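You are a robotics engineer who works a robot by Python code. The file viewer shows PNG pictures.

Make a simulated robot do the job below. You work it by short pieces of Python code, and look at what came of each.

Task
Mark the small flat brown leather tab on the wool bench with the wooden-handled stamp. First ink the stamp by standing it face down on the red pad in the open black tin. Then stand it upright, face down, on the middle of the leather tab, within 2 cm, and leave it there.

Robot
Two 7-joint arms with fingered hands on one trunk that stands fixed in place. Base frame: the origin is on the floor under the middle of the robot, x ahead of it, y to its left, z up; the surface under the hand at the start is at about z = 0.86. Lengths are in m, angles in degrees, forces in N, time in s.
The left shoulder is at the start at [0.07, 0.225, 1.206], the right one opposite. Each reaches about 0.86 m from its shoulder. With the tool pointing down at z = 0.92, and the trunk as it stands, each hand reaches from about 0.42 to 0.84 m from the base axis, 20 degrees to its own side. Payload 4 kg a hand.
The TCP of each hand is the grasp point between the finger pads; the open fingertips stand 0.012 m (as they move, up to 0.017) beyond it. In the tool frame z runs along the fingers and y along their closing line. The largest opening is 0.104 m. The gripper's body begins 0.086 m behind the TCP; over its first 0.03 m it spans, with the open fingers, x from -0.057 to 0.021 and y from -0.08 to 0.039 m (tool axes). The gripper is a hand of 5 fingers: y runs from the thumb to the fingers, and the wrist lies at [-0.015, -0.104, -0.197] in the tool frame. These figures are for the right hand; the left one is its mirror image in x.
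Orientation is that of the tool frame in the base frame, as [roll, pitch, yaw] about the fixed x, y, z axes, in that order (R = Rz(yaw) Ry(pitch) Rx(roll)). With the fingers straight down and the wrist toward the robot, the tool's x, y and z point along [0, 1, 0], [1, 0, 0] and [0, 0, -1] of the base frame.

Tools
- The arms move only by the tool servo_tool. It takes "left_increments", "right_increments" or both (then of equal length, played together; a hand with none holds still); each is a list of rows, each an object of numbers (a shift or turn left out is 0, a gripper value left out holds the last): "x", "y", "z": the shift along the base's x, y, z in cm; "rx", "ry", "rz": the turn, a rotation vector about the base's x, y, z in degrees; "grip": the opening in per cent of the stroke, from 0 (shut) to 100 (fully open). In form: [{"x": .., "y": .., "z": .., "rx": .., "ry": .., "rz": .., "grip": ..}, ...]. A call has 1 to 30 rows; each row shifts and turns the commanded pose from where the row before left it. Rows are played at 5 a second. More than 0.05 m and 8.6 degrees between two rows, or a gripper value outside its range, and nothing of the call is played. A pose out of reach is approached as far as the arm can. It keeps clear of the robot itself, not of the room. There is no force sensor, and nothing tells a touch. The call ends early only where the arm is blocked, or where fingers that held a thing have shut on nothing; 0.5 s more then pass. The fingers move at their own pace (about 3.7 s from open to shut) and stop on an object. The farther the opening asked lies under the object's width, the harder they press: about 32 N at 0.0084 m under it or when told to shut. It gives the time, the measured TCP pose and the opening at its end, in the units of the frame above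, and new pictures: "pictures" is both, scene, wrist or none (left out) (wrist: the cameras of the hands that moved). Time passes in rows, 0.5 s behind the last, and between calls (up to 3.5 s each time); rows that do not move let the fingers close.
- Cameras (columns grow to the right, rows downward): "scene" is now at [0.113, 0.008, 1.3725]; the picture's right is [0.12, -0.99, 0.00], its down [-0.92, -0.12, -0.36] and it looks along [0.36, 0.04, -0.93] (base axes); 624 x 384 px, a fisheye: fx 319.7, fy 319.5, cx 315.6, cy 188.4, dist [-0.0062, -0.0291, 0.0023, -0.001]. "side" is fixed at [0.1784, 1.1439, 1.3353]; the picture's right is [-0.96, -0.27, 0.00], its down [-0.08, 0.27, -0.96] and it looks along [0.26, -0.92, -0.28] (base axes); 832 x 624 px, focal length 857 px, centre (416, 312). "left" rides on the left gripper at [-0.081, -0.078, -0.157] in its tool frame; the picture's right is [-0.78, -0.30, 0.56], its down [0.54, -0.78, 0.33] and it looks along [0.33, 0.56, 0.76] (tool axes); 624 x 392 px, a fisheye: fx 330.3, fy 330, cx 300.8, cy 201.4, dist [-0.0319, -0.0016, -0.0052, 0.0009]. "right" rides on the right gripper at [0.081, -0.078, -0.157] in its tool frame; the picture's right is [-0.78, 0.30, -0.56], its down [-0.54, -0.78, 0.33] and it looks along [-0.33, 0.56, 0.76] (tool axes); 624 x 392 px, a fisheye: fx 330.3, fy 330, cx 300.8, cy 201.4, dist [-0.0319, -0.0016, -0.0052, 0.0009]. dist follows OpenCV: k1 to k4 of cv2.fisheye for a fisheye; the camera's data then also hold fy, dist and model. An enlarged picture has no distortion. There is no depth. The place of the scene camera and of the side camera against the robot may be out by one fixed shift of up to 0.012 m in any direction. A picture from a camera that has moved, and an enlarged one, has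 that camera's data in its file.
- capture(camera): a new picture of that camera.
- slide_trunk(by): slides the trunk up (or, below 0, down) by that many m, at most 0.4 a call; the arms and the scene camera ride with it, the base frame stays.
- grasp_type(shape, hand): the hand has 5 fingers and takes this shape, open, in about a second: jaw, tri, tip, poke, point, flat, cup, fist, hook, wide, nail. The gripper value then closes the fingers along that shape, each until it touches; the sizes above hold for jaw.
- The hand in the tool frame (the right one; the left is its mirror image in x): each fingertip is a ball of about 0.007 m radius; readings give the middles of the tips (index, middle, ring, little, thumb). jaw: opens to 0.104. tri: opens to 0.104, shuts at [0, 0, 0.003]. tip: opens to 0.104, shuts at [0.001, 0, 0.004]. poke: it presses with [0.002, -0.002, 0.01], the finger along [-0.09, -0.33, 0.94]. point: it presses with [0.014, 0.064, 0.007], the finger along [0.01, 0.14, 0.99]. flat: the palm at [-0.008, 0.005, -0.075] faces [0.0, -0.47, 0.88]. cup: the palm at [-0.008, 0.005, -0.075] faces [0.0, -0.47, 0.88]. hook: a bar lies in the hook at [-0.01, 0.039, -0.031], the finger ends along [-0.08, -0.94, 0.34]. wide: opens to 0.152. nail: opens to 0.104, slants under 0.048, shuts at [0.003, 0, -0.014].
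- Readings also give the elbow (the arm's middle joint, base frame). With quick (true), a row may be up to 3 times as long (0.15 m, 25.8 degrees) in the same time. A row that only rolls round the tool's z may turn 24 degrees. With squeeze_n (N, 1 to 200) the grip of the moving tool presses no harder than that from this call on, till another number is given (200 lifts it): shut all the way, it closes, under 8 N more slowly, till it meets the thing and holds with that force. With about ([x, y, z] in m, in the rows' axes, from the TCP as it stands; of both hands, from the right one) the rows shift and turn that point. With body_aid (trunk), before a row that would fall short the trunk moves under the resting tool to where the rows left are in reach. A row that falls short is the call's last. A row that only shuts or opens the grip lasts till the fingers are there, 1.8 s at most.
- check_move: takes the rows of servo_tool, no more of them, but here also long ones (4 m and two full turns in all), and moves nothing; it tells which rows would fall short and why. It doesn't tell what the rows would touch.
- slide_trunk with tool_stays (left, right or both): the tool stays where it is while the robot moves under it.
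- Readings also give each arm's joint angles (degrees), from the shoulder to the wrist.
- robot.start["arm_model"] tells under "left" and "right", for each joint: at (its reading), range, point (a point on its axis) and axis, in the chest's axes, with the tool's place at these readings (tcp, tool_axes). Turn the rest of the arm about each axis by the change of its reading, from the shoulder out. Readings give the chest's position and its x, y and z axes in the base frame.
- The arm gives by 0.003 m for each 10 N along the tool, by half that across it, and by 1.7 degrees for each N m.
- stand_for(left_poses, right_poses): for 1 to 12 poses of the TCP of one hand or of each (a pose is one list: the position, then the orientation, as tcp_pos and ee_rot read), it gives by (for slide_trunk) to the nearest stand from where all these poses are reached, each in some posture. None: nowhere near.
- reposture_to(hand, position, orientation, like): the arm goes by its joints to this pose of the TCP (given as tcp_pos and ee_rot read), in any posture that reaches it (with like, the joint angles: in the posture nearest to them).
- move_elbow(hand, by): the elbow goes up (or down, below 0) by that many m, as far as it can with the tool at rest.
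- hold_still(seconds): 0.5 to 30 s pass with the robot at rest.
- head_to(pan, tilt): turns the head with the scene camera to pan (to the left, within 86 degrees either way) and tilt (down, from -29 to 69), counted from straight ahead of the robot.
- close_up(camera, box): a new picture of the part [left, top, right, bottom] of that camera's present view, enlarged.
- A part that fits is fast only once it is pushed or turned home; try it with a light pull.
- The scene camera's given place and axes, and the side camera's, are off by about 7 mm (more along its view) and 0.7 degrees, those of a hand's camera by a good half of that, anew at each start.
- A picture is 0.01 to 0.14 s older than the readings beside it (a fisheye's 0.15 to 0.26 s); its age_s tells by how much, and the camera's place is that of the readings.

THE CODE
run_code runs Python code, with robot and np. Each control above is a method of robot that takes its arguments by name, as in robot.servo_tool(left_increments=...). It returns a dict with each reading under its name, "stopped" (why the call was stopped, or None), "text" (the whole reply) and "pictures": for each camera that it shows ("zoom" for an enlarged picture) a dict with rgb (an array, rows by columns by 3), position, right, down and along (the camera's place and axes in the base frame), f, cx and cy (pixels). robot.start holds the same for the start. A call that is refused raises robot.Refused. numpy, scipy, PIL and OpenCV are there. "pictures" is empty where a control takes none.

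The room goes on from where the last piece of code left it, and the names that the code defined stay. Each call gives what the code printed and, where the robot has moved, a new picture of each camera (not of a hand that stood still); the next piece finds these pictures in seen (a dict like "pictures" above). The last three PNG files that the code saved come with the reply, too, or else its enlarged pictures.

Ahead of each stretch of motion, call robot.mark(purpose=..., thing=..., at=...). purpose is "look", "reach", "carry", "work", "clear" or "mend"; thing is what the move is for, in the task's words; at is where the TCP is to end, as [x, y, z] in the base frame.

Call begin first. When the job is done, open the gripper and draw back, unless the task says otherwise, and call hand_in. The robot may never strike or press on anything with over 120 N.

Request:
begin()

```text
The code runs in /workdir/runs/start0.
t: 0.0
left_tcp_pos: [0.4912, 0.3651, 1.1458]
left_ee_rot: [-180.0, -0.1, 90.1]
left_width: 0.1034
left_shape: jaw
left_fingertips: [[-0.0066, 0.0571, 0.0032], [0.0114, 0.0589, 0.0036], [0.0279, 0.0602, 0.0004], [0.0423, 0.0573, -0.0191], [0.0005, -0.0586, 0.002]]
left_joint angles: [52.4, 60.3, -12.6, 115.2, 65.4, -105.8, 29.1]
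left_elbow: [0.213, 0.5109, 1.1187]
right_tcp_pos: [0.6077, -0.0568, 1.0928]
right_ee_rot: [180.0, 0.0, 90.0]
right_width: 0.1039
right_shape: jaw
right_fingertips: [[0.0065, 0.0575, 0.0023], [-0.0115, 0.059, 0.004], [-0.0281, 0.0596, -0.0002], [-0.042, 0.0568, -0.0189], [-0.0001, -0.0587, 0.0018]]
right_joint angles: [76.6, 19.2, -56.7, 93.8, 43.2, -100.7, 55.4]
right_elbow: [0.3798, -0.3185, 1.1428]
trunk travel left (down, up): [-0.701, 0.239]
chest position: [0.0007, -0.0001, 1.2057]
chest axes: [[1.0, 0.0, -0.0002], [0.0, 1.0, -0.0001], [0.0002, 0.0001, 1.0]]
head pan, tilt: [7.1, 68.8]
at 0 s; pictures: scene, right, left, side
```

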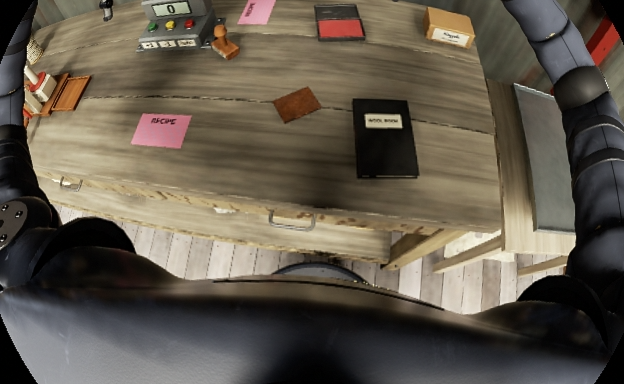

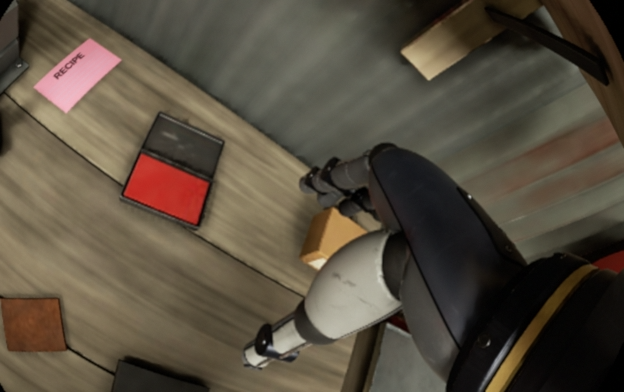

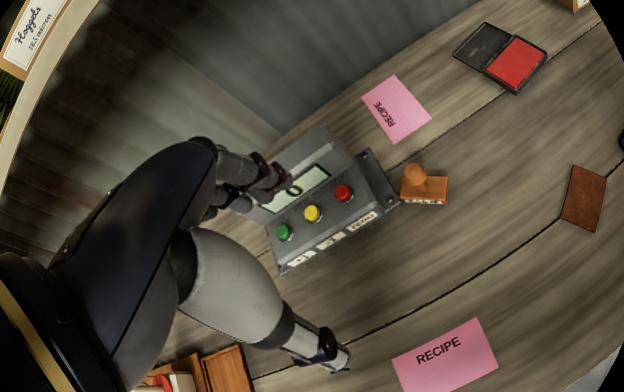

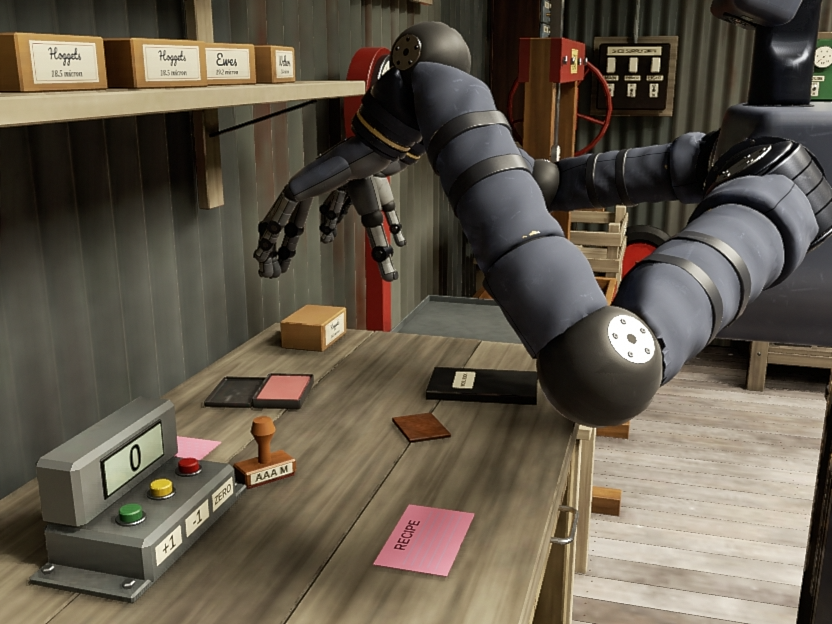

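```python
import numpy as np, cv2
from PIL import Image
S=robot.start
print(S.keys())
for k,v in S['pictures'].items():
    print(k,{a:(b if a!='rgb' else b.shape) for a,b in v.items()})
print(S['arm_model'])
z1=robot.close_up(camera='side',box=[210,390,330,510])
z2=robot.close_up(camera='scene',box=[190,10,270,80])
z3=robot.close_up(camera='left',box=[380,140,470,220])
for z in (z1,z2,z3):
    print({a:(b if a!='rgb' else b.shape) for a,b in z['pictures']['zoom'].items()})
```

```text
dict_keys(['stopped', 'text', 't', 'left_tcp_pos', 'left_ee_rot', 'left_width', 'left_shape', 'left_fingertips', 'left_joint angles', 'left_elbow', 'right_tcp_pos', 'right_ee_rot', 'right_width', 'right_shape', 'right_fingertips', 'right_joint angles', 'right_elbow', 'trunk travel left (down, up)', 'chest position', 'chest axes', 'head pan, tilt', 'pictures', 'arm_model'])
scene {'position': array([0.113 , 0.008 , 1.3725]), 'right': array([ 1.241e-01, -9.923e-01,  1.000e-04]), 'down': array([-0.9249, -0.1157, -0.3622]), 'along': array([ 0.3594,  0.0448, -0.9321]), 'f': 319.7, 'cx': 315.6, 'cy': 188.4, 'fy': 319.5, 'dist': array([-0.0062, -0.0291,  0.0023, -0.001 ]), 'model': 'fisheye', 'age_s': 0.234, 'rgb': (384, 624, 3)}
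right {'position': array([0.5302, 0.0234, 1.2503]), 'right': array([ 0.2964, -0.7761,  0.5566]), 'down': array([-0.7775, -0.5346, -0.3314]), 'along': array([ 0.5548, -0.3346, -0.7618]), 'f': 330.3, 'cx': 300.8, 'cy': 201.4, 'fy': 330.0, 'dist': array([-0.0319, -0.0016, -0.0052,  0.0009]), 'model': 'fisheye', 'age_s': 0.216, 'rgb': (392, 624, 3)}
left {'position': array([0.4115, 0.2824, 1.3046]), 'right': array([-0.2949, -0.7768, -0.5565]), 'down': array([-0.7769,  0.534 , -0.3338]), 'along': array([ 0.5564,  0.3339, -0.7609]), 'f': 330.3, 'cx': 300.8, 'cy': 201.4, 'fy': 330.0, 'dist': array([-0.0319, -0.0016, -0.0052,  0.0009]), 'model': 'fisheye', 'age_s': 0.176, 'rgb': (392, 624, 3)}
side {'position': array([0.1784, 1.1439, 1.3353]), 'right': array([-0.9616, -0.2744,  0.    ]), 'down': array([-0.0764,  0.2676, -0.9605]), 'along': array([ 0.2636, -0.9236, -0.2783]), 'f': 857.2, 'cx': 416.0, 'cy': 312.0, 'age_s': 0.053, 'rgb': (624, 832, 3)}
{'left': {'at': [52.39, 60.3, -12.6, 115.2, 65.39, -105.79, 29.12], 'range': [[-66.0, 170.0], [-23.0, 147.0], [-147.0, 147.0], [2.0, 144.0], [-164.0, 164.0], [-115.0, 115.0], [-172.0, 172.0]], 'point': [[0.0698, 0.1548, 0.0001], [0.0698, 0.2248, 0.0001], [0.1086, 0.3108, -0.0298], [0.2142, 0.5093, -0.0865], [0.278, 0.4777, -0.0146], [0.385, 0.3791, 0.138], [0.4182, 0.3792, 0.0941]], 'axis': [[0.0, -1.0, -0.0001], [0.6102, -0.0001, 0.7923], [-0.3926, -0.8687, 0.3022], [0.5385, -0.4835, -0.6902], [-0.5075, 0.4678, -0.7236], [-0.3873, -0.874, -0.2934], [-0.6026, -0.0009, 0.798]], 'slides': [False, False, False, False, False, False, False], 'tcp': [0.4897, 0.3643, -0.0592], 'tool_axes': [[-0.0012, 1.0, 0.0002], [1.0, 0.0012, 0.001], [0.001, 0.0002, -1.0]]}, 'right': {'at': [76.6, 19.24, -56.68, 93.83, 43.19, -100.71, 55.41], 'range': [[-66.0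, 170.0], [-23.0, 147.0], [-147.0, 147.0], [2.0, 144.0], [-164.0, 164.0], [-115.0, 115.0], [-172.0, 172.0]], 'point': [[0.0698, -0.1552, 0.0001], [0.0698, -0.2252, 0.0], [0.1607, -0.2578, -0.0216], [0.3808, -0.3181, -0.0627], [0.4327, -0.2434, -0.0184], [0.5028, -0.0728, 0.0837], [0.5359, -0.0728, 0.0397]], 'axis': [[0.0, -1.0, -0.0001], [-0.2316, 0.0001, -0.9728], [0.9185, -0.3296, -0.2187], [0.0174, -0.5187, 0.8548], [0.333, 0.8091, 0.4842], [0.658, -0.5672, 0.4953], [0.6017, 0.0006, -0.7987]], 'slides': [False, False, False, False, False, False, False], 'tcp': [0.6073, -0.0577, -0.1136], 'tool_axes': [[-0.0008, 1.0, 0.0002], [1.0, 0.0008, -0.0001], [-0.0001, 0.0002, -1.0]]}}
{'position': array([0.1784, 1.1439, 1.3353]), 'right': array([-0.9616, -0.2744,  0.    ]), 'down': array([-0.0764,  0.2676, -0.9605]), 'along': array([ 0.2636, -0.9236, -0.2783]), 'f': 4457.5, 'cx': 1175.2, 'cy': -405.6, 'age_s': 0.053, 'rgb': (624, 832, 3)}
{'position': array([0.113 , 0.008 , 1.3725]), 'right': array([ 1.241e-01, -9.923e-01,  1.000e-04]), 'down': array([-0.9249, -0.1157, -0.3622]), 'along': array([ 0.3594,  0.0448, -0.9321]), 'f': 1923.8, 'cx': 911.8, 'cy': 1302.4, 'age_s': 0.234, 'rgb': (624, 624, 3)}
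{'position': array([0.4115, 0.2824, 1.3046]), 'right': array([-0.2949, -0.7768, -0.5565]), 'down': array([-0.7769,  0.534 , -0.3338]), 'along': array([ 0.5564,  0.3339, -0.7609]), 'f': 1882.3, 'cx': -461.9, 'cy': 450.1, 'age_s': 0.176, 'rgb': (624, 624, 3)}
at 0 s; pictures: 002_zoom.png, 003_zoom.png, 004_zoom.png
```

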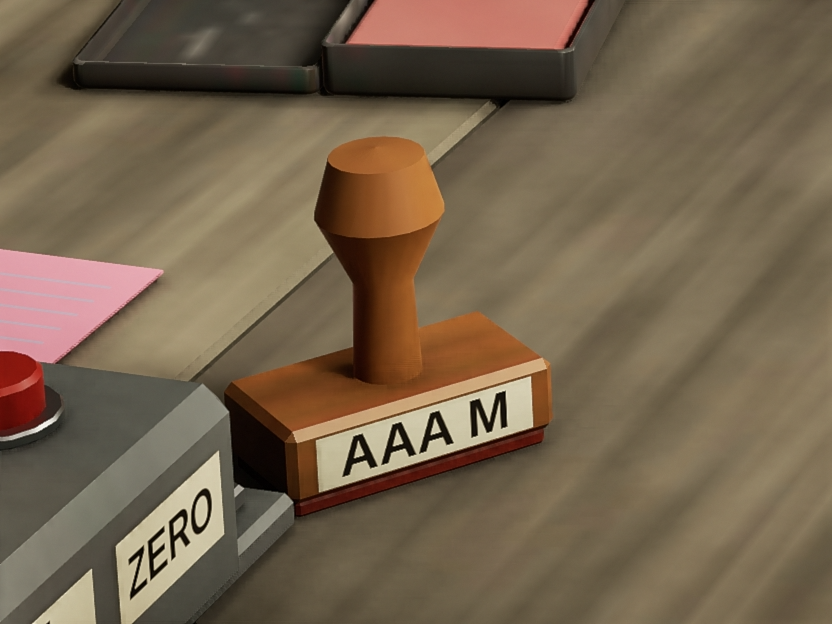

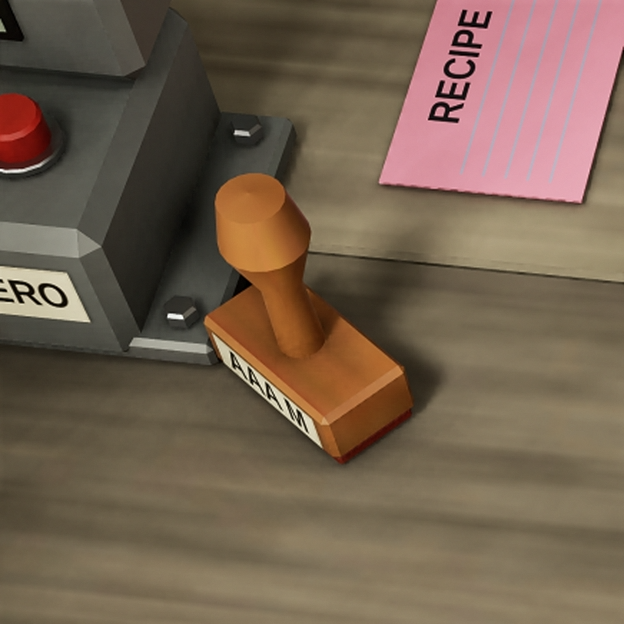

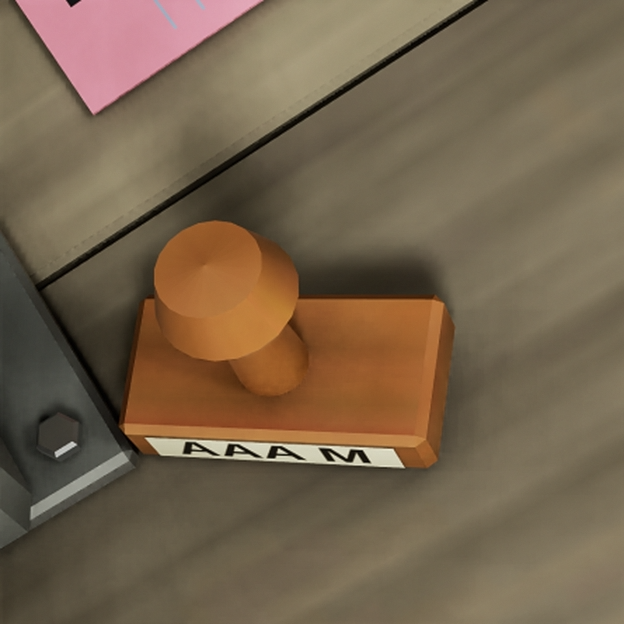

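```python
Z={'st_side':z1['pictures']['zoom'],'st_scene':z2['pictures']['zoom'],'st_left':z3['pictures']['zoom']}
def ray(c,u,v):
    if c.get('model')=='fisheye':
        K=np.array([[c['f'],0,c['cx']],[0,c['fy'],c['cy']],[0,0,1]])
        p=cv2.fisheye.undistortPoints(np.array([[[u,v]]],float),K,np.array(c['dist'],float))[0,0]
    else:
        p=[(u-c['cx'])/c['f'],(v-c['cy'])/c['f']]
    d=p[0]*np.array(c['right'])+p[1]*np.array(c['down'])+np.array(c['along'])
    return np.array(c['position']),d/np.linalg.norm(d)
def proj(c,P):
    d=np.array(P)-np.array(c['position'])
    q=np.array([d@c['right'],d@c['down'],d@c['along']])
    if c.get('model')=='fisheye':
        r=np.hypot(q[0],q[1]); th=np.arctan2(r,q[2]); k=c['dist']
        td=th*(1+k[0]*th**2+k[1]*th**4+k[2]*th**6+k[3]*th**8)
        return np.array([c['cx']+c['f']*td*q[0]/r,c['cy']+c['fy']*td*q[1]/r])
    return np.array([c['cx']+c['f']*q[0]/q[2],c['cy']+c['f']*q[1]/q[2]])
def tri(obs):
    A=np.zeros((3,3));b=np.zeros(3);R=[ray(*o) for o in obs]
    for o,d in R:
        M=np.eye(3)-np.outer(d,d);A+=M;b+=M@o
    P=np.linalg.solve(A,b)
    return P.round(4),[round(float(np.linalg.norm(np.cross(P-o,d))),4) for o,d in R]
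def onz(c,u,v,z):
    o,d=ray(c,u,v);return (o+d*(z-o[2])/d[2]).round(4)
print('top',tri([(Z['st_side'],378,149),(Z['st_scene'],248,195),(Z['st_left'],206,267)]))
print('card corner',tri([(Z['st_side'],163,270),(Z['st_scene'],583,202)]))
print('card corner2',tri([(Z['st_left'],95,114),(Z['st_scene'],379,183)]))
print('bottom corner',tri([(Z['st_side'],543,442),(Z['st_scene'],342,463)]))
Z['tin_side']=robot.close_up(camera='side',box=[195,345,325,435])['pictures']['zoom']
Z['tin_scene']=robot.close_up(camera='scene',box=[305,0,375,55])['pictures']['zoom']
Z['tin_right']=robot.close_up(camera='right',box=[110,105,235,235])['pictures']['zoom']
```

```text
top (array([0.6207, 0.2829, 0.9327]), [0.0077, 0.0056, 0.0031])
card corner (array([0.7202, 0.206 , 0.8561]), [0.0067, 0.0067])
card corner2 (array([0.7282, 0.2857, 0.8563]), [0.0021, 0.0021])
bottom corner (array([0.5892, 0.2661, 0.8548]), [0.0069, 0.0069])
at 0 s; pictures: 005_zoom.png, 006_zoom.png, 007_zoom.png
```

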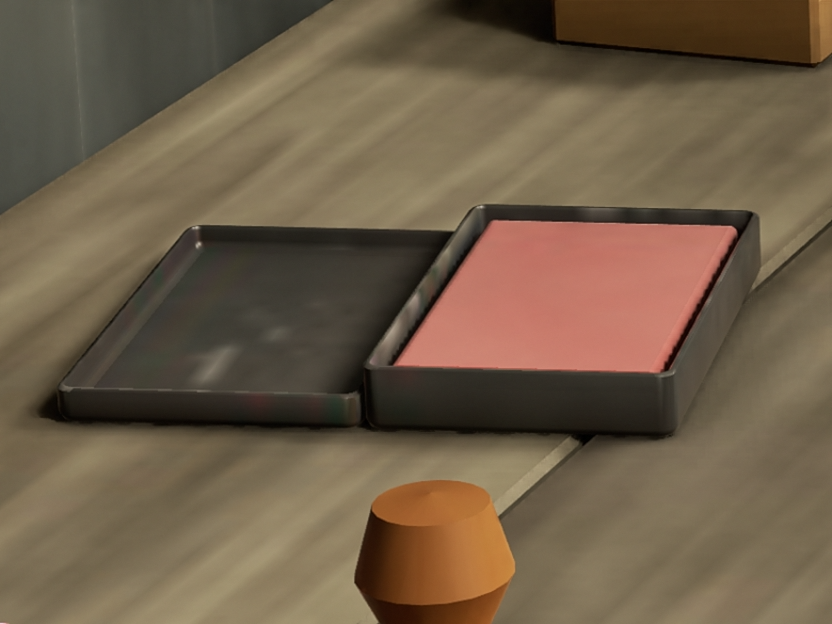

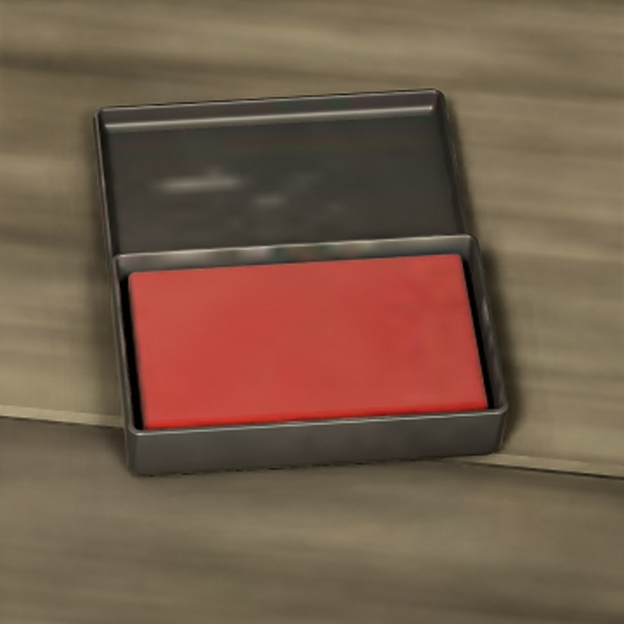

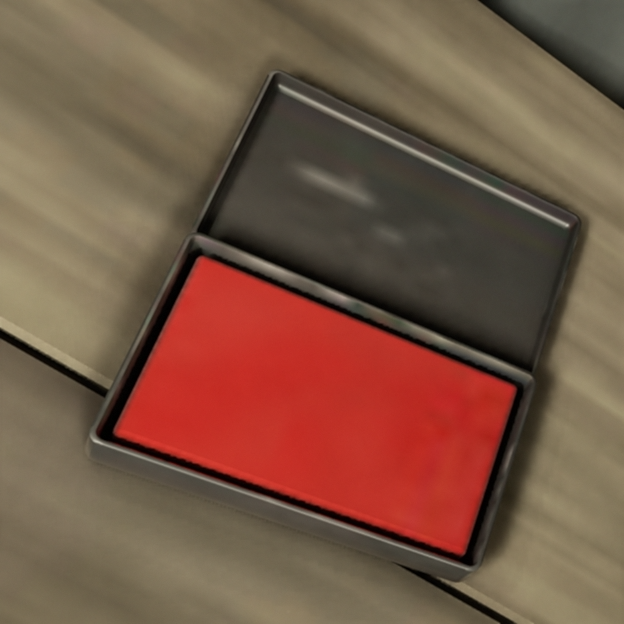

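```python
Z['tab_side']=robot.close_up(camera='side',box=[370,390,480,470])['pictures']['zoom']
Z['tab_scene']=robot.close_up(camera='scene',box=[260,70,335,140])['pictures']['zoom']
Z['tab_left']=robot.close_up(camera='left',box=[545,155,624,245])['pictures']['zoom']
```

```text
at 0 s; pictures: 008_zoom.png, 009_zoom.png, 010_zoom.png
```

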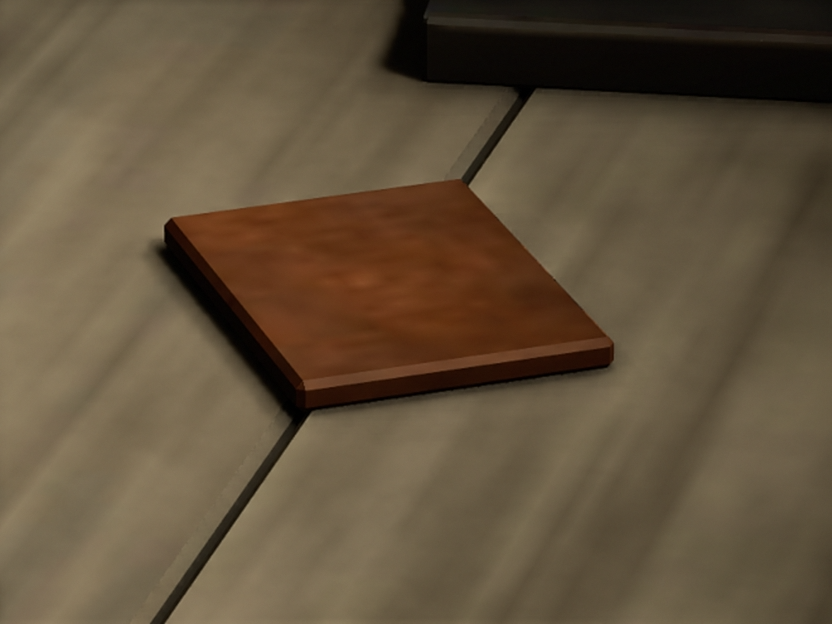

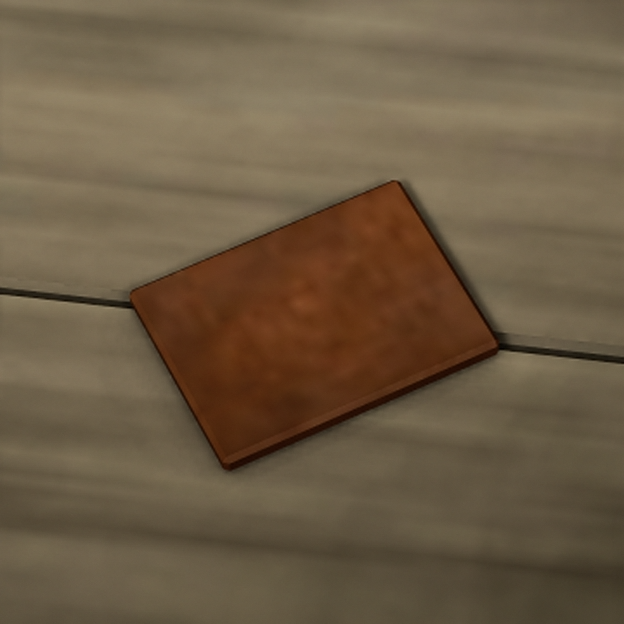

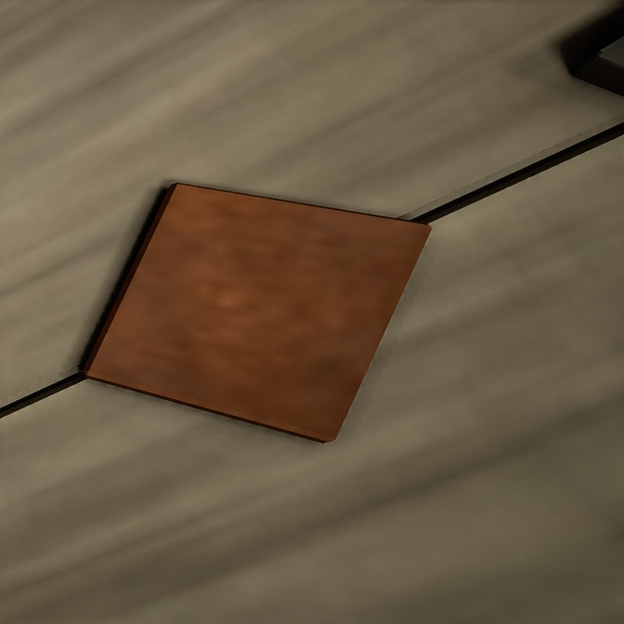

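```python
Z['tab_right']=robot.close_up(camera='right',box=[0,285,80,365])['pictures']['zoom']
Z['tin_left']=robot.close_up(camera='left',box=[445,10,555,105])['pictures']['zoom']
Z['cnt_left']=robot.close_up(camera='left',box=[240,100,470,290])['pictures']['zoom']
```

```text
at 0 s; pictures: 011_zoom.png, 012_zoom.png, 013_zoom.png
```

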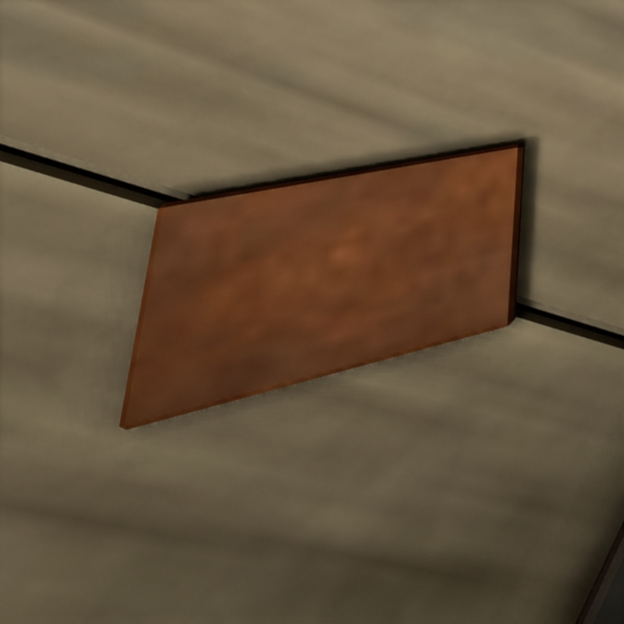

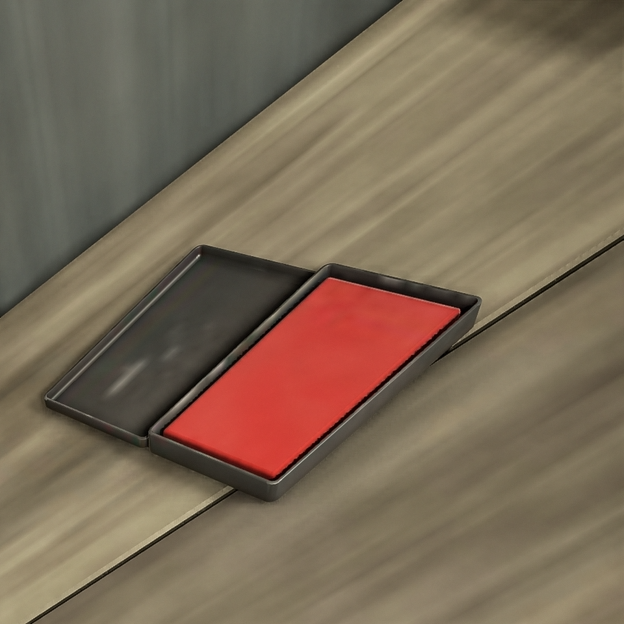

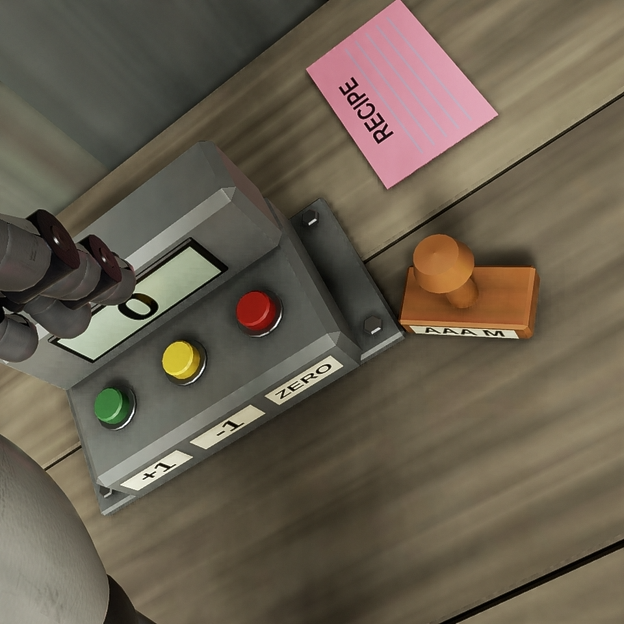

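```python
from scipy.optimize import least_squares
from scipy.spatial.transform import Rotation as Rot
OBS={
'tabA':[('tab_side',304,380),('tab_scene',135,296),('tab_left',91,372),('tab_right',164,210)],
'tabB':[('tab_side',176,219),('tab_scene',394,184),('tab_left',177,187),('tab_right',515,151)],
'tabC':[('tab_side',461,181),('tab_scene',492,341),('tab_left',427,226),('tab_right',506,323)],
'tabD':[('tab_side',604,337),('tab_scene',227,455),('tab_left',330,437),('tab_right',129,424)],
'padFL':[('tin_scene',131,274),('tin_right',203,257),('tin_left',166,432)],
'padFR':[('tin_scene',459,255),('tin_right',517,385),('tin_left',330,279),('tin_side',493,221)],
'padNR':[('tin_right',464,549),('tin_left',459,309),('tin_side',731,227)],
'padNL':[('tin_right',118,430),('tin_left',272,472)],
'rimNL':[('tin_side',668,374),('tin_scene',133,433),('tin_right',95,436),('tin_left',273,485)],
'rimNR':[('tin_side',756,213),('tin_scene',503,411),('tin_right',474,567),('tin_left',479,299)],
'rimFR':[('tin_side',478,207),('tin_scene',473,237),('tin_right',531,375),('tin_left',328,265)],
'rimFL':[('tin_side',368,366),('tin_scene',116,257),('tin_right',196,237),('tin_left',150,433)],
'lidL':[('tin_side',62,388),('tin_scene',99,110),('tin_right',276,73),('tin_left',45,398)],
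'lidR':[('tin_side',194,227),('tin_scene',440,91),('tin_right',579,217),('tin_left',201,246)],
'card1':[('st_side',163,270),('st_scene',583,202),('cnt_left',498,115)],
'card2':[('st_left',95,114),('st_scene',379,183)],
'top':[('st_side',378,148),('st_scene',248,195),('st_left',206,267)],
'bFR':[('st_side',540,358),('st_scene',326,414),('st_left',421,424)],
'bBR':[('st_side',478,313),('st_scene',397,366),('st_left',432,302)],
'bFL':[('st_side',292,430),('st_scene',211,318),('st_left',130,420)],
'bBL':[('st_side',236,381),('st_left',149,302)],
}
cams=['side','scene','left','right']
def adj(c,p):
    c=dict(c);R=Rot.from_rotvec(p[3:]).as_matrix()
    c['position']=np.array(c['position'])+p[:3]
    for k in('right','down','along'):c[k]=R@np.array(c[k])
    return c
def BA(OBS):
    names=list(OBS)
    P0=np.array([tri([(Z[k],u,v) for k,u,v in OBS[n]])[0] for n in names])
    sig={'side':(.008,.008),'scene':(.008,.008),'left':(.003,.005),'right':(.003,.005)}
    def res(x):
        cp=x[:24].reshape(4,6);P=x[24:].reshape(-1,3);r=[]
        for i,c in enumerate(cams):
            r+=list(cp[i,:3]/sig[c][0])+list(cp[i,3:]/sig[c][1])
        C={k:adj(Z[k],cp[cams.index(k.split('_')[1])]) for k in Z}
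        for n,p in zip(names,P):
            for k,u,v in OBS[n]:
                r+=list((proj(C[k],p)-[u,v])/2.)
        return np.array(r)
    s=least_squares(res,np.r_[np.zeros(24),P0.ravel()],x_scale=.01)
    cov=np.linalg.inv(s.jac.T@s.jac)
    return s,dict(zip(cams,s.x[:24].reshape(4,6))),dict(zip(names,s.x[24:].reshape(-1,3))),np.sqrt(np.diag(cov))
s,CP,PT,sd=BA(OBS)
np.set_printoptions(precision=4,suppress=True,linewidth=150)
print(s.cost,np.abs(s.fun[24:]).max());print(CP)
for n in PT:print(n,PT[n])
print(sd[24:27])
print('tab',np.mean([PT['tab'+k] for k in 'ABCD'],0))
print('pad',np.mean([PT['pad'+k] for k in ('FL','FR','NR','NL')],0))
print('blk',np.mean([PT['b'+k] for k in ('FL','FR','BR','BL')],0))
def ang(a,b):
    d=PT[b]-PT[a];return round(np.degrees(np.arctan2(d[1],d[0])),1),round(np.linalg.norm(d),4)
for a,b in [('tabB','tabA'),('tabC','tabD'),('tabD','tabA'),('padFR','padFL'),('padNR','padNL'),('padNR','padFR'),('bFR','bFL'),('bBR','bBL'),('bFR','bBR')]:print(a,b,ang(a,b))
```

```text
18.50434837837563 1.80724573088861
{'side': array([ 0.0011,  0.0023,  0.0068, -0.0036, -0.    ,  0.0021]), 'scene': array([-0.0001,  0.0036,  0.001 , -0.0003,  0.0046,  0.0052]), 'left': array([ 0.001 , -0.0003, -0.005 ,  0.0028,  0.0025, -0.0004]), 'right': array([-0.0011, -0.0005,  0.0039, -0.0004, -0.0039, -0.0004])}
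tabA [0.4754 0.1427 0.8677]
tabB [0.5189 0.0804 0.8677]
tabC [0.4728 0.048  0.8678]
tabD [0.4295 0.1105 0.868 ]
padFL [0.7276 0.0838 0.8744]
padFR [ 0.7479 -0.0116  0.8743]
padNR [ 0.6897 -0.0237  0.8745]
padNL [0.6689 0.0718 0.8764]
rimNL [0.6637 0.0752 0.8765]
rimNR [ 0.6852 -0.0285  0.8768]
rimFR [ 0.7531 -0.0144  0.8765]
rimFL [0.7315 0.0888 0.8762]
lidL [0.8019 0.1036 0.8689]
lidR [ 0.8238 -0.0004  0.8691]
card1 [0.7169 0.2114 0.863 ]
card2 [0.7183 0.2876 0.8615]
top [0.6169 0.2854 0.9386]
bFR [0.5868 0.2683 0.8827]
bBR [0.6104 0.251  0.8829]
bFL [0.6247 0.3192 0.8825]
bBL [0.6484 0.3012 0.8833]
[0.0024 0.0024 0.0036]
tab [0.4742 0.0954 0.8678]
pad [0.7085 0.0301 0.8749]
blk [0.6176 0.2849 0.8829]
tabB tabA (np.float64(124.9), np.float64(0.076))
tabC tabD (np.float64(124.7), np.float64(0.076))
tabD tabA (np.float64(35.1), np.float64(0.056))
padFR padFL (np.float64(102.0), np.float64(0.0976))
padNR padNL (np.float64(102.3), np.float64(0.0977))
padNR padFR (np.float64(11.7), np.float64(0.0595))
bFR bFL (np.float64(53.3), np.float64(0.0635))
bBR bBL (np.float64(52.9), np.float64(0.0629))
bFR bBR (np.float64(-36.2), np.float64(0.0293))
at 0 s; pictures: none, as the robot has not moved
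```

```python
C={k:adj(Z[k],CP[k.split('_')[1]]) for k in Z}
F={k:adj(S['pictures'][k],CP[k]) for k in cams}
def xz(o1,o2):
    (a,d),(b,e)=ray(*o1),ray(*o2)
    t=np.linalg.solve(np.array([[d[0],-e[0]],[d[2],-e[2]]]),[b[0]-a[0],b[2]-a[2]]);return a+d*t[0],b+e*t[1]
print('shelf low front edge',xz((F['side'],0,125),(F['left'],45,72)))
# counter
print('red btn',tri([(F['side'],188,462),(C['cnt_left'],256,310)]))
print('body front right top',tri([(C['st_side'],203,385),(C['st_scene'],80,232),(C['cnt_left'],331,334)]))
print('display top right',tri([(F['side'],165,398),(C['cnt_left'],222,189)]))
print('plate corner',onz(C['st_left'],133,460,.866))
# knob profile
ax=np.array([.6172,.2851])
for nm,(u1,v1,u2,v2) in {'toprim':(328,157,427,153),'wide':(314,216,445,209),'neck':(354,282,415,277),'base':(354,371,422,367)}.items():
    pts=[]
    for u,v in((u1,v1),(u2,v2)):
        o,d=ray(C['st_side'],u,v);t=((ax-o[:2])@d[:2])/(d[:2]@d[:2]);pts.append(o+d*t)
    print(nm,np.mean(pts,0),np.linalg.norm(pts[0]-pts[1]))
def chk(hand,p0,d0,way):
    rows=[];p=np.array(p0);d=d0
    for q,e in way:
        q=np.array(q);rows.append(dict(x=(q-p)[0]*100,y=(q-p)[1]*100,z=(q-p)[2]*100,rz=e-d));p=q;d=e
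    return robot.check_move(**{hand+'_increments':rows})
for hand,a in(('right',37),('right',25),('left',-37),('left',-55)):
    way=[((.617,.285,.98),a),((.617,.285,.922),a),((.617,.285,.97),a),((.7085,.03,.97),a+49),((.7085,.03,.934),a+49),((.7085,.03,.97),a+49),((.474,.095,.97),a+72),((.474,.095,.928),a+72),((.474,.095,1.03),a+72)]
    r=chk(hand,S[hand+'_tcp_pos'],0,way);print(hand,a,r['text'])
```

```text
shelf low front edge (array([0.595 , 0.6759, 1.3057]), array([0.595 , 0.4058, 1.3057]))
red btn (array([0.6598, 0.3839, 0.9214]), [0.001, 0.001])
body front right top (array([0.6265, 0.3542, 0.9098]), [0.0005, 0.0004, 0.0008])
display top right (array([0.6991, 0.3563, 0.9811]), [0.0024, 0.0024])
plate corner [0.6233 0.3253 0.866 ]
toprim [0.6173 0.2853 0.9369] 0.02237597690635579
wide [0.6174 0.2855 0.9226] 0.02972676186210262
neck [0.6172 0.2852 0.9057] 0.013925409120827795
base [0.6174 0.2853 0.8831] 0.015601611630907083
right 37 right hand would fall short: row 1, 2, 3, 4, 5, 6 (row 1: the arm would meet the robot's body; short by 0.04 m and 4.0 degrees; another posture of the arm reaches the last pose; with body_aid the robot looks for a place from which the rows are in reach)
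right fingertips at the last pose, as now bent (base frame): [[0.449, 0.147, 1.027], [0.465, 0.154, 1.026], [0.481, 0.159, 1.03], [0.496, 0.162, 1.049], [0.493, 0.038, 1.028]]
right 25 right hand would fall short: row 1, 2, 3, 4, 5 (row 1: the arm would meet the robot's body; short by 0.052 m and 3.0 degrees; another posture of the arm reaches the last pose; with body_aid the robot looks for a place from which the rows are in reach)
right fingertips at the last pose, as now bent (base frame): [[0.461, 0.151, 1.027], [0.477, 0.154, 1.026], [0.494, 0.156, 1.03], [0.509, 0.156, 1.049], [0.481, 0.036, 1.028]]
left -37 every row is in reach
left fingertips at the last pose, as now bent (base frame): [[0.524, 0.123, 1.028], [0.515, 0.137, 1.027], [0.506, 0.152, 1.031], [0.495, 0.162, 1.05], [0.424, 0.06, 1.029]]
left -55 every row is in reach
left fingertips at the last pose, as now bent (base frame): [[0.53, 0.106, 1.028], [0.526, 0.122, 1.027], [0.522, 0.139, 1.031], [0.515, 0.152, 1.05], [0.416, 0.077, 1.029]]
at 0 s; pictures: scene, side
```

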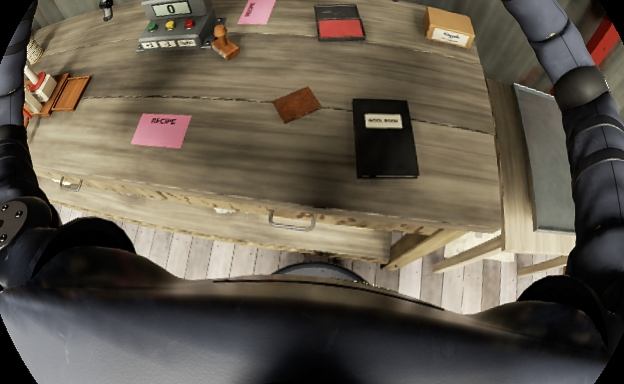

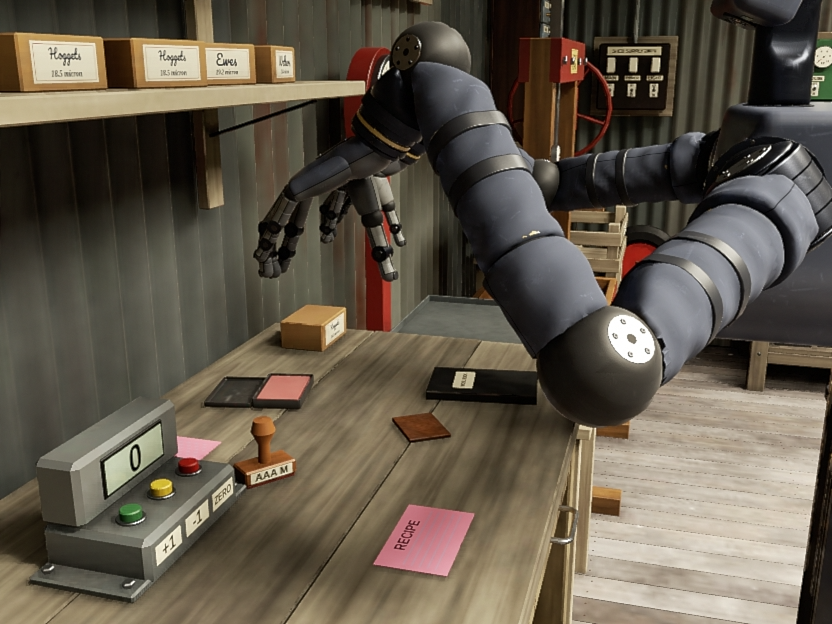

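```python
def ease(n):
    t=np.linspace(0,1,n+1);return .5-.5*np.cos(np.pi*t)
def mkrows(P,yaw=None,grip=None):
    rows=[]
    for i in range(1,len(P)):
        d=(P[i]-P[i-1])*100;r=dict(x=float(d[0]),y=float(d[1]),z=float(d[2]))
        if yaw is not None:r['rz']=float(yaw[i]-yaw[i-1])
        if grip is not None:r['grip']=float(grip[i])
        rows.append(r)
    return rows
def show(r):
    for k in('stopped','t','left_tcp_pos','left_ee_rot','left_width','left_fingertips','left_joint angles','left_elbow','right_tcp_pos','chest position'):print(k,r.get(k))
D0=-45.
tx=np.array([np.cos(np.radians(D0+90)),np.sin(np.radians(D0+90)),0])
pre=np.array([.6173,.2853,.972])-.002*tx
robot.mark(purpose='reach',thing='wooden-handled stamp',at=[float(pre[0]),float(pre[1]),.925])
r=robot.grasp_type(shape='tri',hand='left');show(r)
p0=np.array(r['left_tcp_pos']);e=ease(11)
L=mkrows(p0+np.outer(e,pre-p0),D0*e,np.linspace(100,58,12))
Rr=mkrows(np.outer(e,[-.05,-.14,0]))
r=robot.servo_tool(left_increments=L,right_increments=Rr);show(r)
```

```text
stopped None
t 0.9
left_tcp_pos [0.4911, 0.3651, 1.1458]
left_ee_rot [-180.0, -0.1, 90.1]
left_width 0.1021
left_fingertips [[-0.0096, 0.058, 0.0034], [0.0089, 0.0594, 0.004], [0.0252, -0.0088, -0.0502], [0.0366, -0.0088, -0.0561], [0.0005, -0.0586, 0.002]]
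left_joint angles [52.4, 60.3, -12.6, 115.2, 65.4, -105.8, 29.1]
left_elbow [0.213, 0.5109, 1.1187]
right_tcp_pos [0.6076, -0.0568, 1.0928]
chest position [0.0007, -0.0001, 1.2057]
stopped None
t 3.6
left_tcp_pos [0.6153, 0.2821, 0.9724]
left_ee_rot [180.0, -0.1, 45.3]
left_width 0.0589
left_fingertips [[-0.0084, 0.0368, 0.004], [0.0095, 0.0377, 0.0037], [0.0244, -0.0072, -0.0549], [0.0363, -0.0084, -0.0624], [0.0, -0.0373, 0.0031]]
left_joint angles [50.0, 43.2, -30.3, 84.0, 71.7, -79.1, -24.4]
left_elbow [0.2734, 0.4448, 1.0589]
right_tcp_pos [0.5577, -0.1968, 1.0921]
chest position [0.0008, -0.0003, 1.2056]
at 4 s; pictures: scene, right, left, side
```

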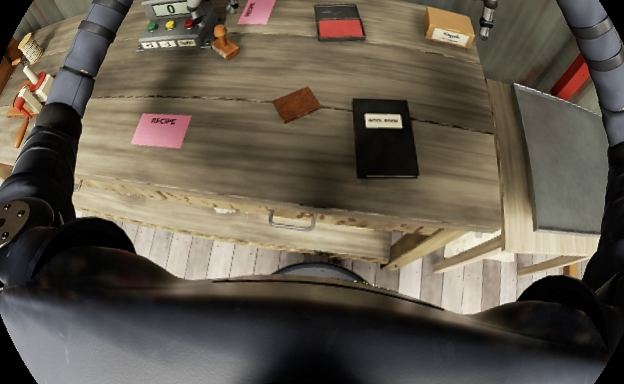

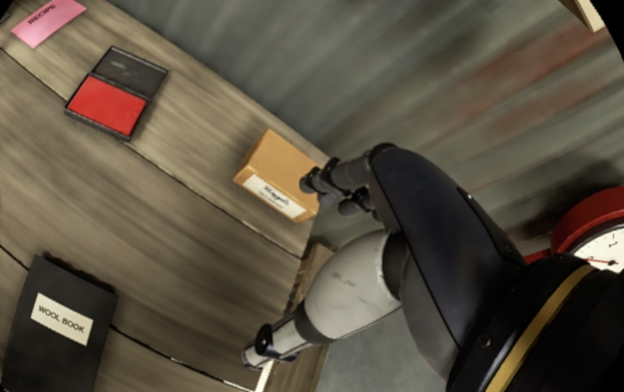

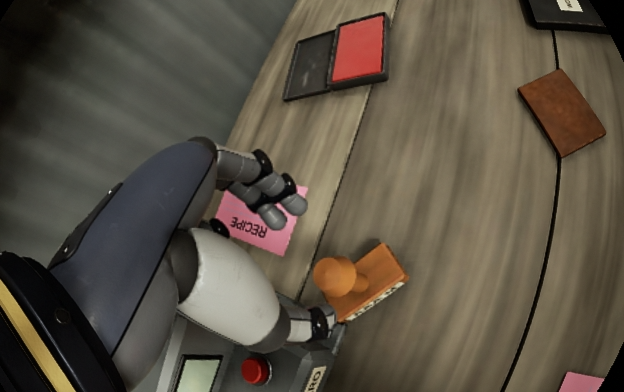

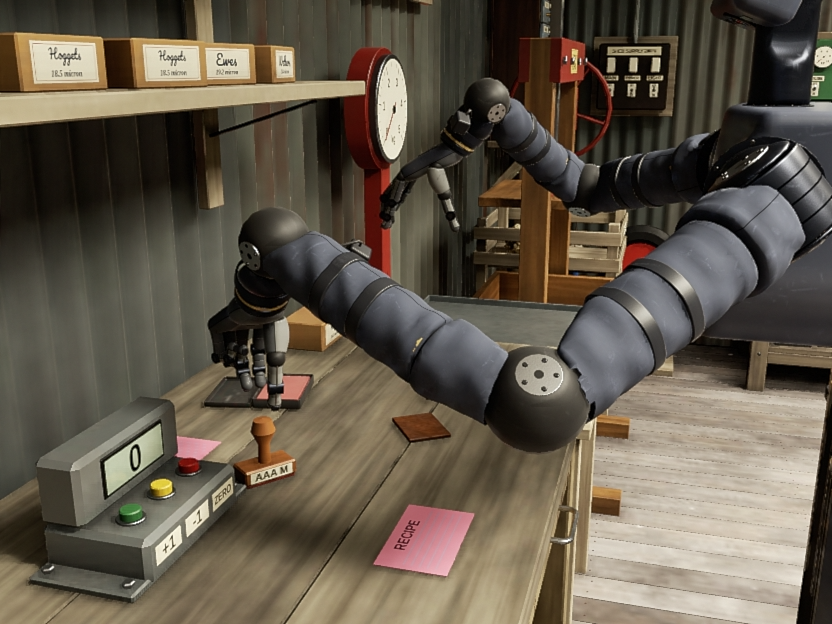

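```python
R1=r;seen1=seen
def tips(r):
    R=Rot.from_euler('xyz',r['left_ee_rot'],degrees=True).as_matrix()
    return np.array(r['left_tcp_pos'])+np.array(r['left_fingertips'])@R.T
print(tips(r))
Z['h1_side']=robot.close_up(camera='side',box=[200,350,330,490])['pictures']['zoom']
Z['h1_scene']=robot.close_up(camera='scene',box=[180,0,250,65])['pictures']['zoom']
Z['h1_left']=robot.close_up(camera='left',box=[255,180,420,345])['pictures']['zoom']
for k in('h1_side','h1_scene','h1_left'):
    c=adj(Z[k],CP[k.split('_')[1]])
    print(k,Z[k]['f'],[proj(c,p).round() for p in tips(r)[[0,1,4]]],'top',proj(c,PT['top']).round())
print(Z['h1_left']['position'])
```

```text
[[0.6356 0.2502 0.9684]
 [0.6488 0.2623 0.9687]
 [0.6273 0.3044 1.0273]
 [0.6348 0.3137 1.0349]
 [0.5888 0.3083 0.9693]]
h1_side 3820.7 [array([395., 149.]), array([331., 158.]), array([461., 241.])] top [406. 305.]
h1_scene 1950.7 [array([467., 183.]), array([437., 147.]), array([230., 275.])] top [367. 307.]
h1_left 1107.6 [array([155.,  83.]), array([ 81., 128.]), array([252., 489.])] top [253. 319.]
[0.5023 0.2797 1.1312]
at 4 s; pictures: 022_zoom.png, 023_zoom.png, 024_zoom.png
```

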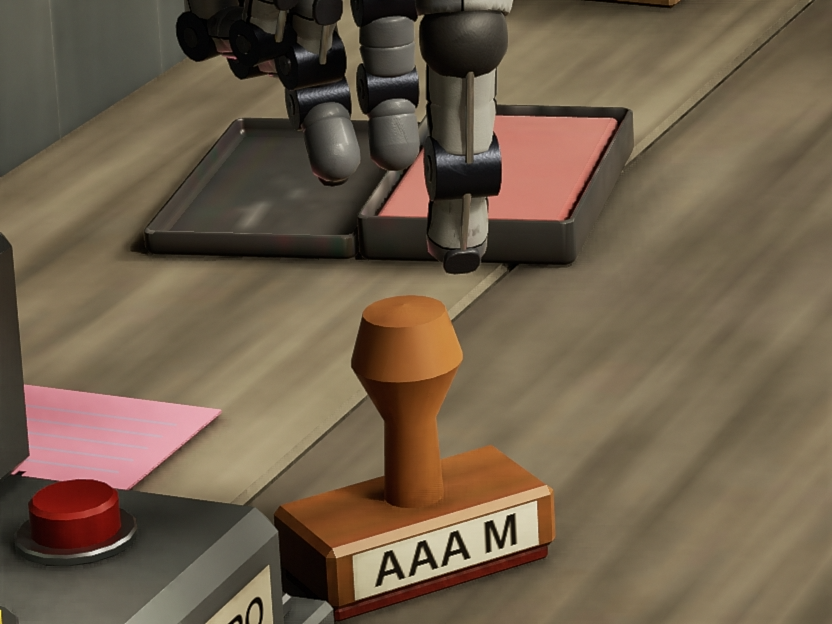

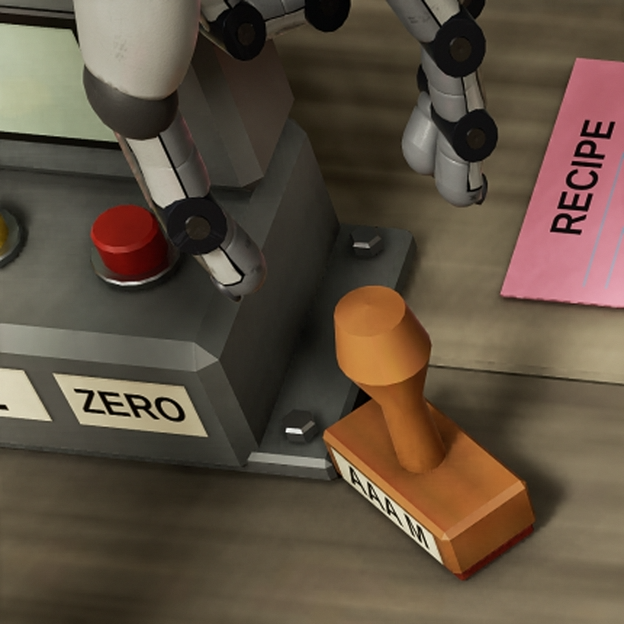

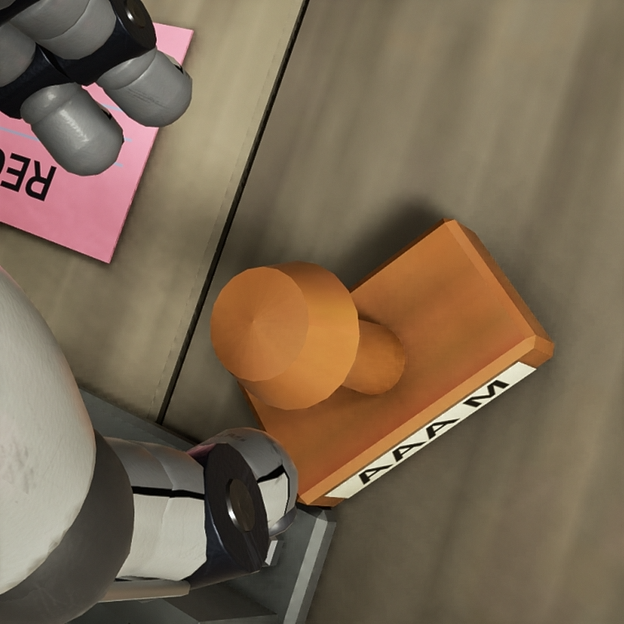

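```python
Z['tin1_left']=robot.close_up(camera='left',box=[275,0,400,115])['pictures']['zoom']
Z['tab1_left']=robot.close_up(camera='left',box=[510,60,615,165])['pictures']['zoom']
Z['tin1_right']=robot.close_up(camera='right',box=[58,38,175,148])['pictures']['zoom']
for k,ns in(('tin1_left',['padFL','padFR','padNR','padNL','rimNL','rimNR','rimFR','rimFL','lidL','lidR']),('tab1_left',['tabA','tabB','tabC','tabD']),('tin1_right',['padFL','padFR','padNR','padNL','rimNL','rimNR','rimFR','rimFL','lidL','lidR']),('h1_left',['bFR','bBR','bFL','card2','card1'])):
    c=adj(Z[k],CP[k.split('_')[1]]);print(k,{n:tuple(int(a) for a in proj(c,PT[n]).round()) for n in ns})
```

```text
tin1_left {'padFL': (265, 475), 'padFR': (313, 198), 'padNR': (510, 118), 'padNL': (472, 412), 'rimNL': (487, 422), 'rimNR': (528, 92), 'rimFR': (298, 188), 'rimFL': (244, 488), 'lidL': (57, 557), 'lidR': (117, 284)}
tab1_left {'tabA': (186, 482), 'tabB': (55, 330), 'tabC': (246, 237), 'tabD': (433, 390)}
tin1_right {'padFL': (240, 277), 'padFR': (507, 407), 'padNR': (450, 511), 'padNL': (151, 381), 'rimNL': (128, 382), 'rimNR': (456, 523), 'rimFR': (521, 402), 'rimFL': (234, 260), 'lidL': (323, 166), 'lidR': (577, 306)}
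h1_left {'bFR': (519, 328), 'bBR': (443, 224), 'bFL': (298, 488), 'card2': (107, 262), 'card1': (193, 29)}
at 4 s; pictures: 025_zoom.png, 026_zoom.png, 027_zoom.png
```

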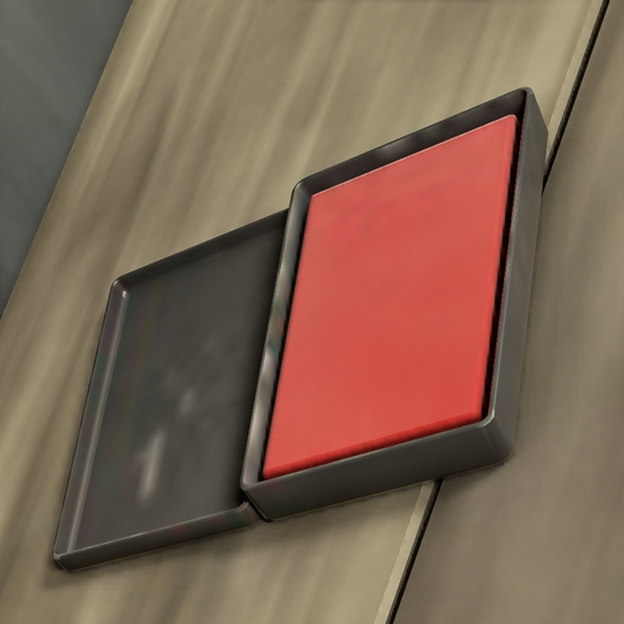

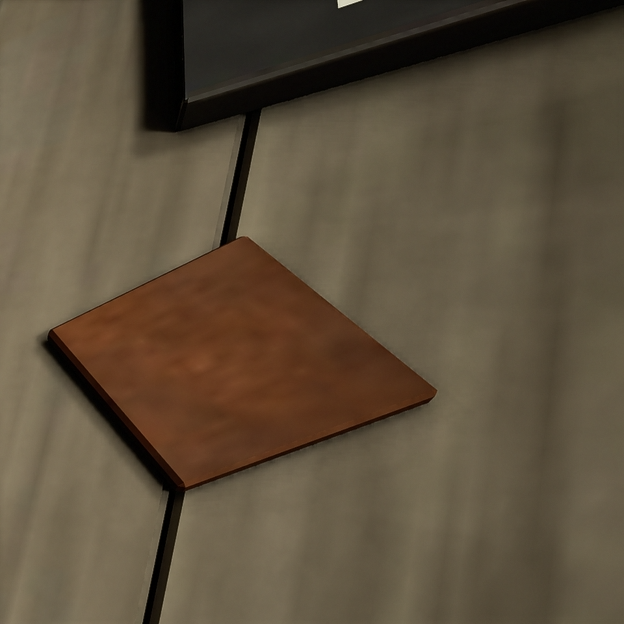

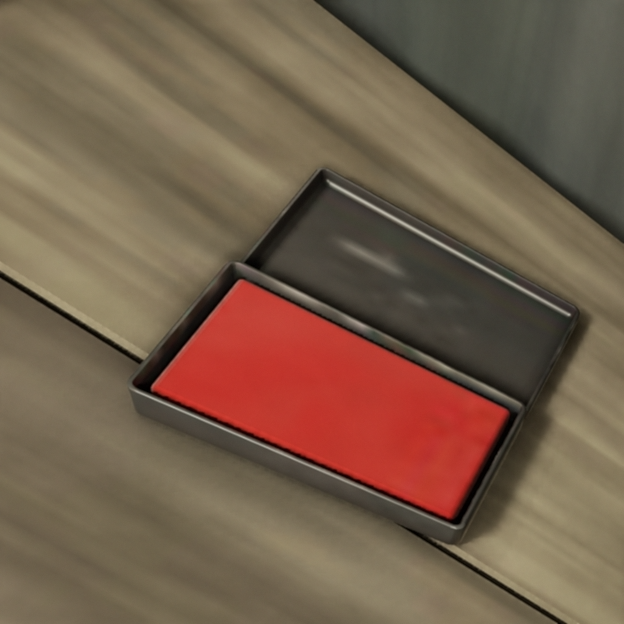

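```python
G=np.array([.6171,.2851,.925])
robot.mark(purpose='reach',thing='wooden-handled stamp',at=G.tolist())
p0=np.array(r['left_tcp_pos']);e=ease(6)
r=robot.servo_tool(left_increments=mkrows(p0+np.outer(e,G-p0),None,np.linspace(58,44,7)));show(r)
print(tips(r))
def look(tag,bs,bc,bl):
    for cam,b in(('side',bs),('scene',bc),('left',bl)):
        if b is not None:Z[tag+'_'+cam]=robot.close_up(camera=cam,box=b)['pictures']['zoom']
look('h2',[200,370,330,495],[180,0,250,65],[235,180,400,345])
for k in('h2_side','h2_scene','h2_left'):
    c=adj(Z[k],CP[k.split('_')[1]])
    print(k,[proj(c,p).round() for p in tips(r)[[0,1,4]]],'top',proj(c,PT['top']).round())
```

```text
stopped None
t 5.3
left_tcp_pos [0.6167, 0.2857, 0.9264]
left_ee_rot [-180.0, -0.2, 45.4]
left_width 0.0456
left_fingertips [[-0.0085, 0.0304, 0.003], [0.0093, 0.0297, 0.0031], [0.0244, -0.0072, -0.0549], [0.0363, -0.0084, -0.0624], [0.0004, -0.0287, 0.0028]]
left_joint angles [45.7, 42.4, -30.6, 81.6, 70.7, -74.2, -27.8]
left_elbow [0.2615, 0.4371, 1.0428]
right_tcp_pos [0.5579, -0.1964, 1.092]
chest position [0.0007, -0.0003, 1.2056]
[[0.6324 0.2583 0.9234]
 [0.6444 0.2715 0.9233]
 [0.6286 0.308  0.9814]
 [0.6361 0.3173 0.9889]
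 [0.5966 0.3061 0.9236]]
h2_side [array([399., 251.]), array([330., 266.]), array([448., 345.])] top [405. 242.]
h2_scene [array([479., 323.]), array([447., 292.]), array([301., 392.])] top [367. 307.]
h2_left [array([238., 107.]), array([165., 161.]), array([306., 442.])] top [199. 257.]
at 5 s; pictures: scene, left, side, 029_zoom.png, 030_zoom.png, 031_zoom.png
```

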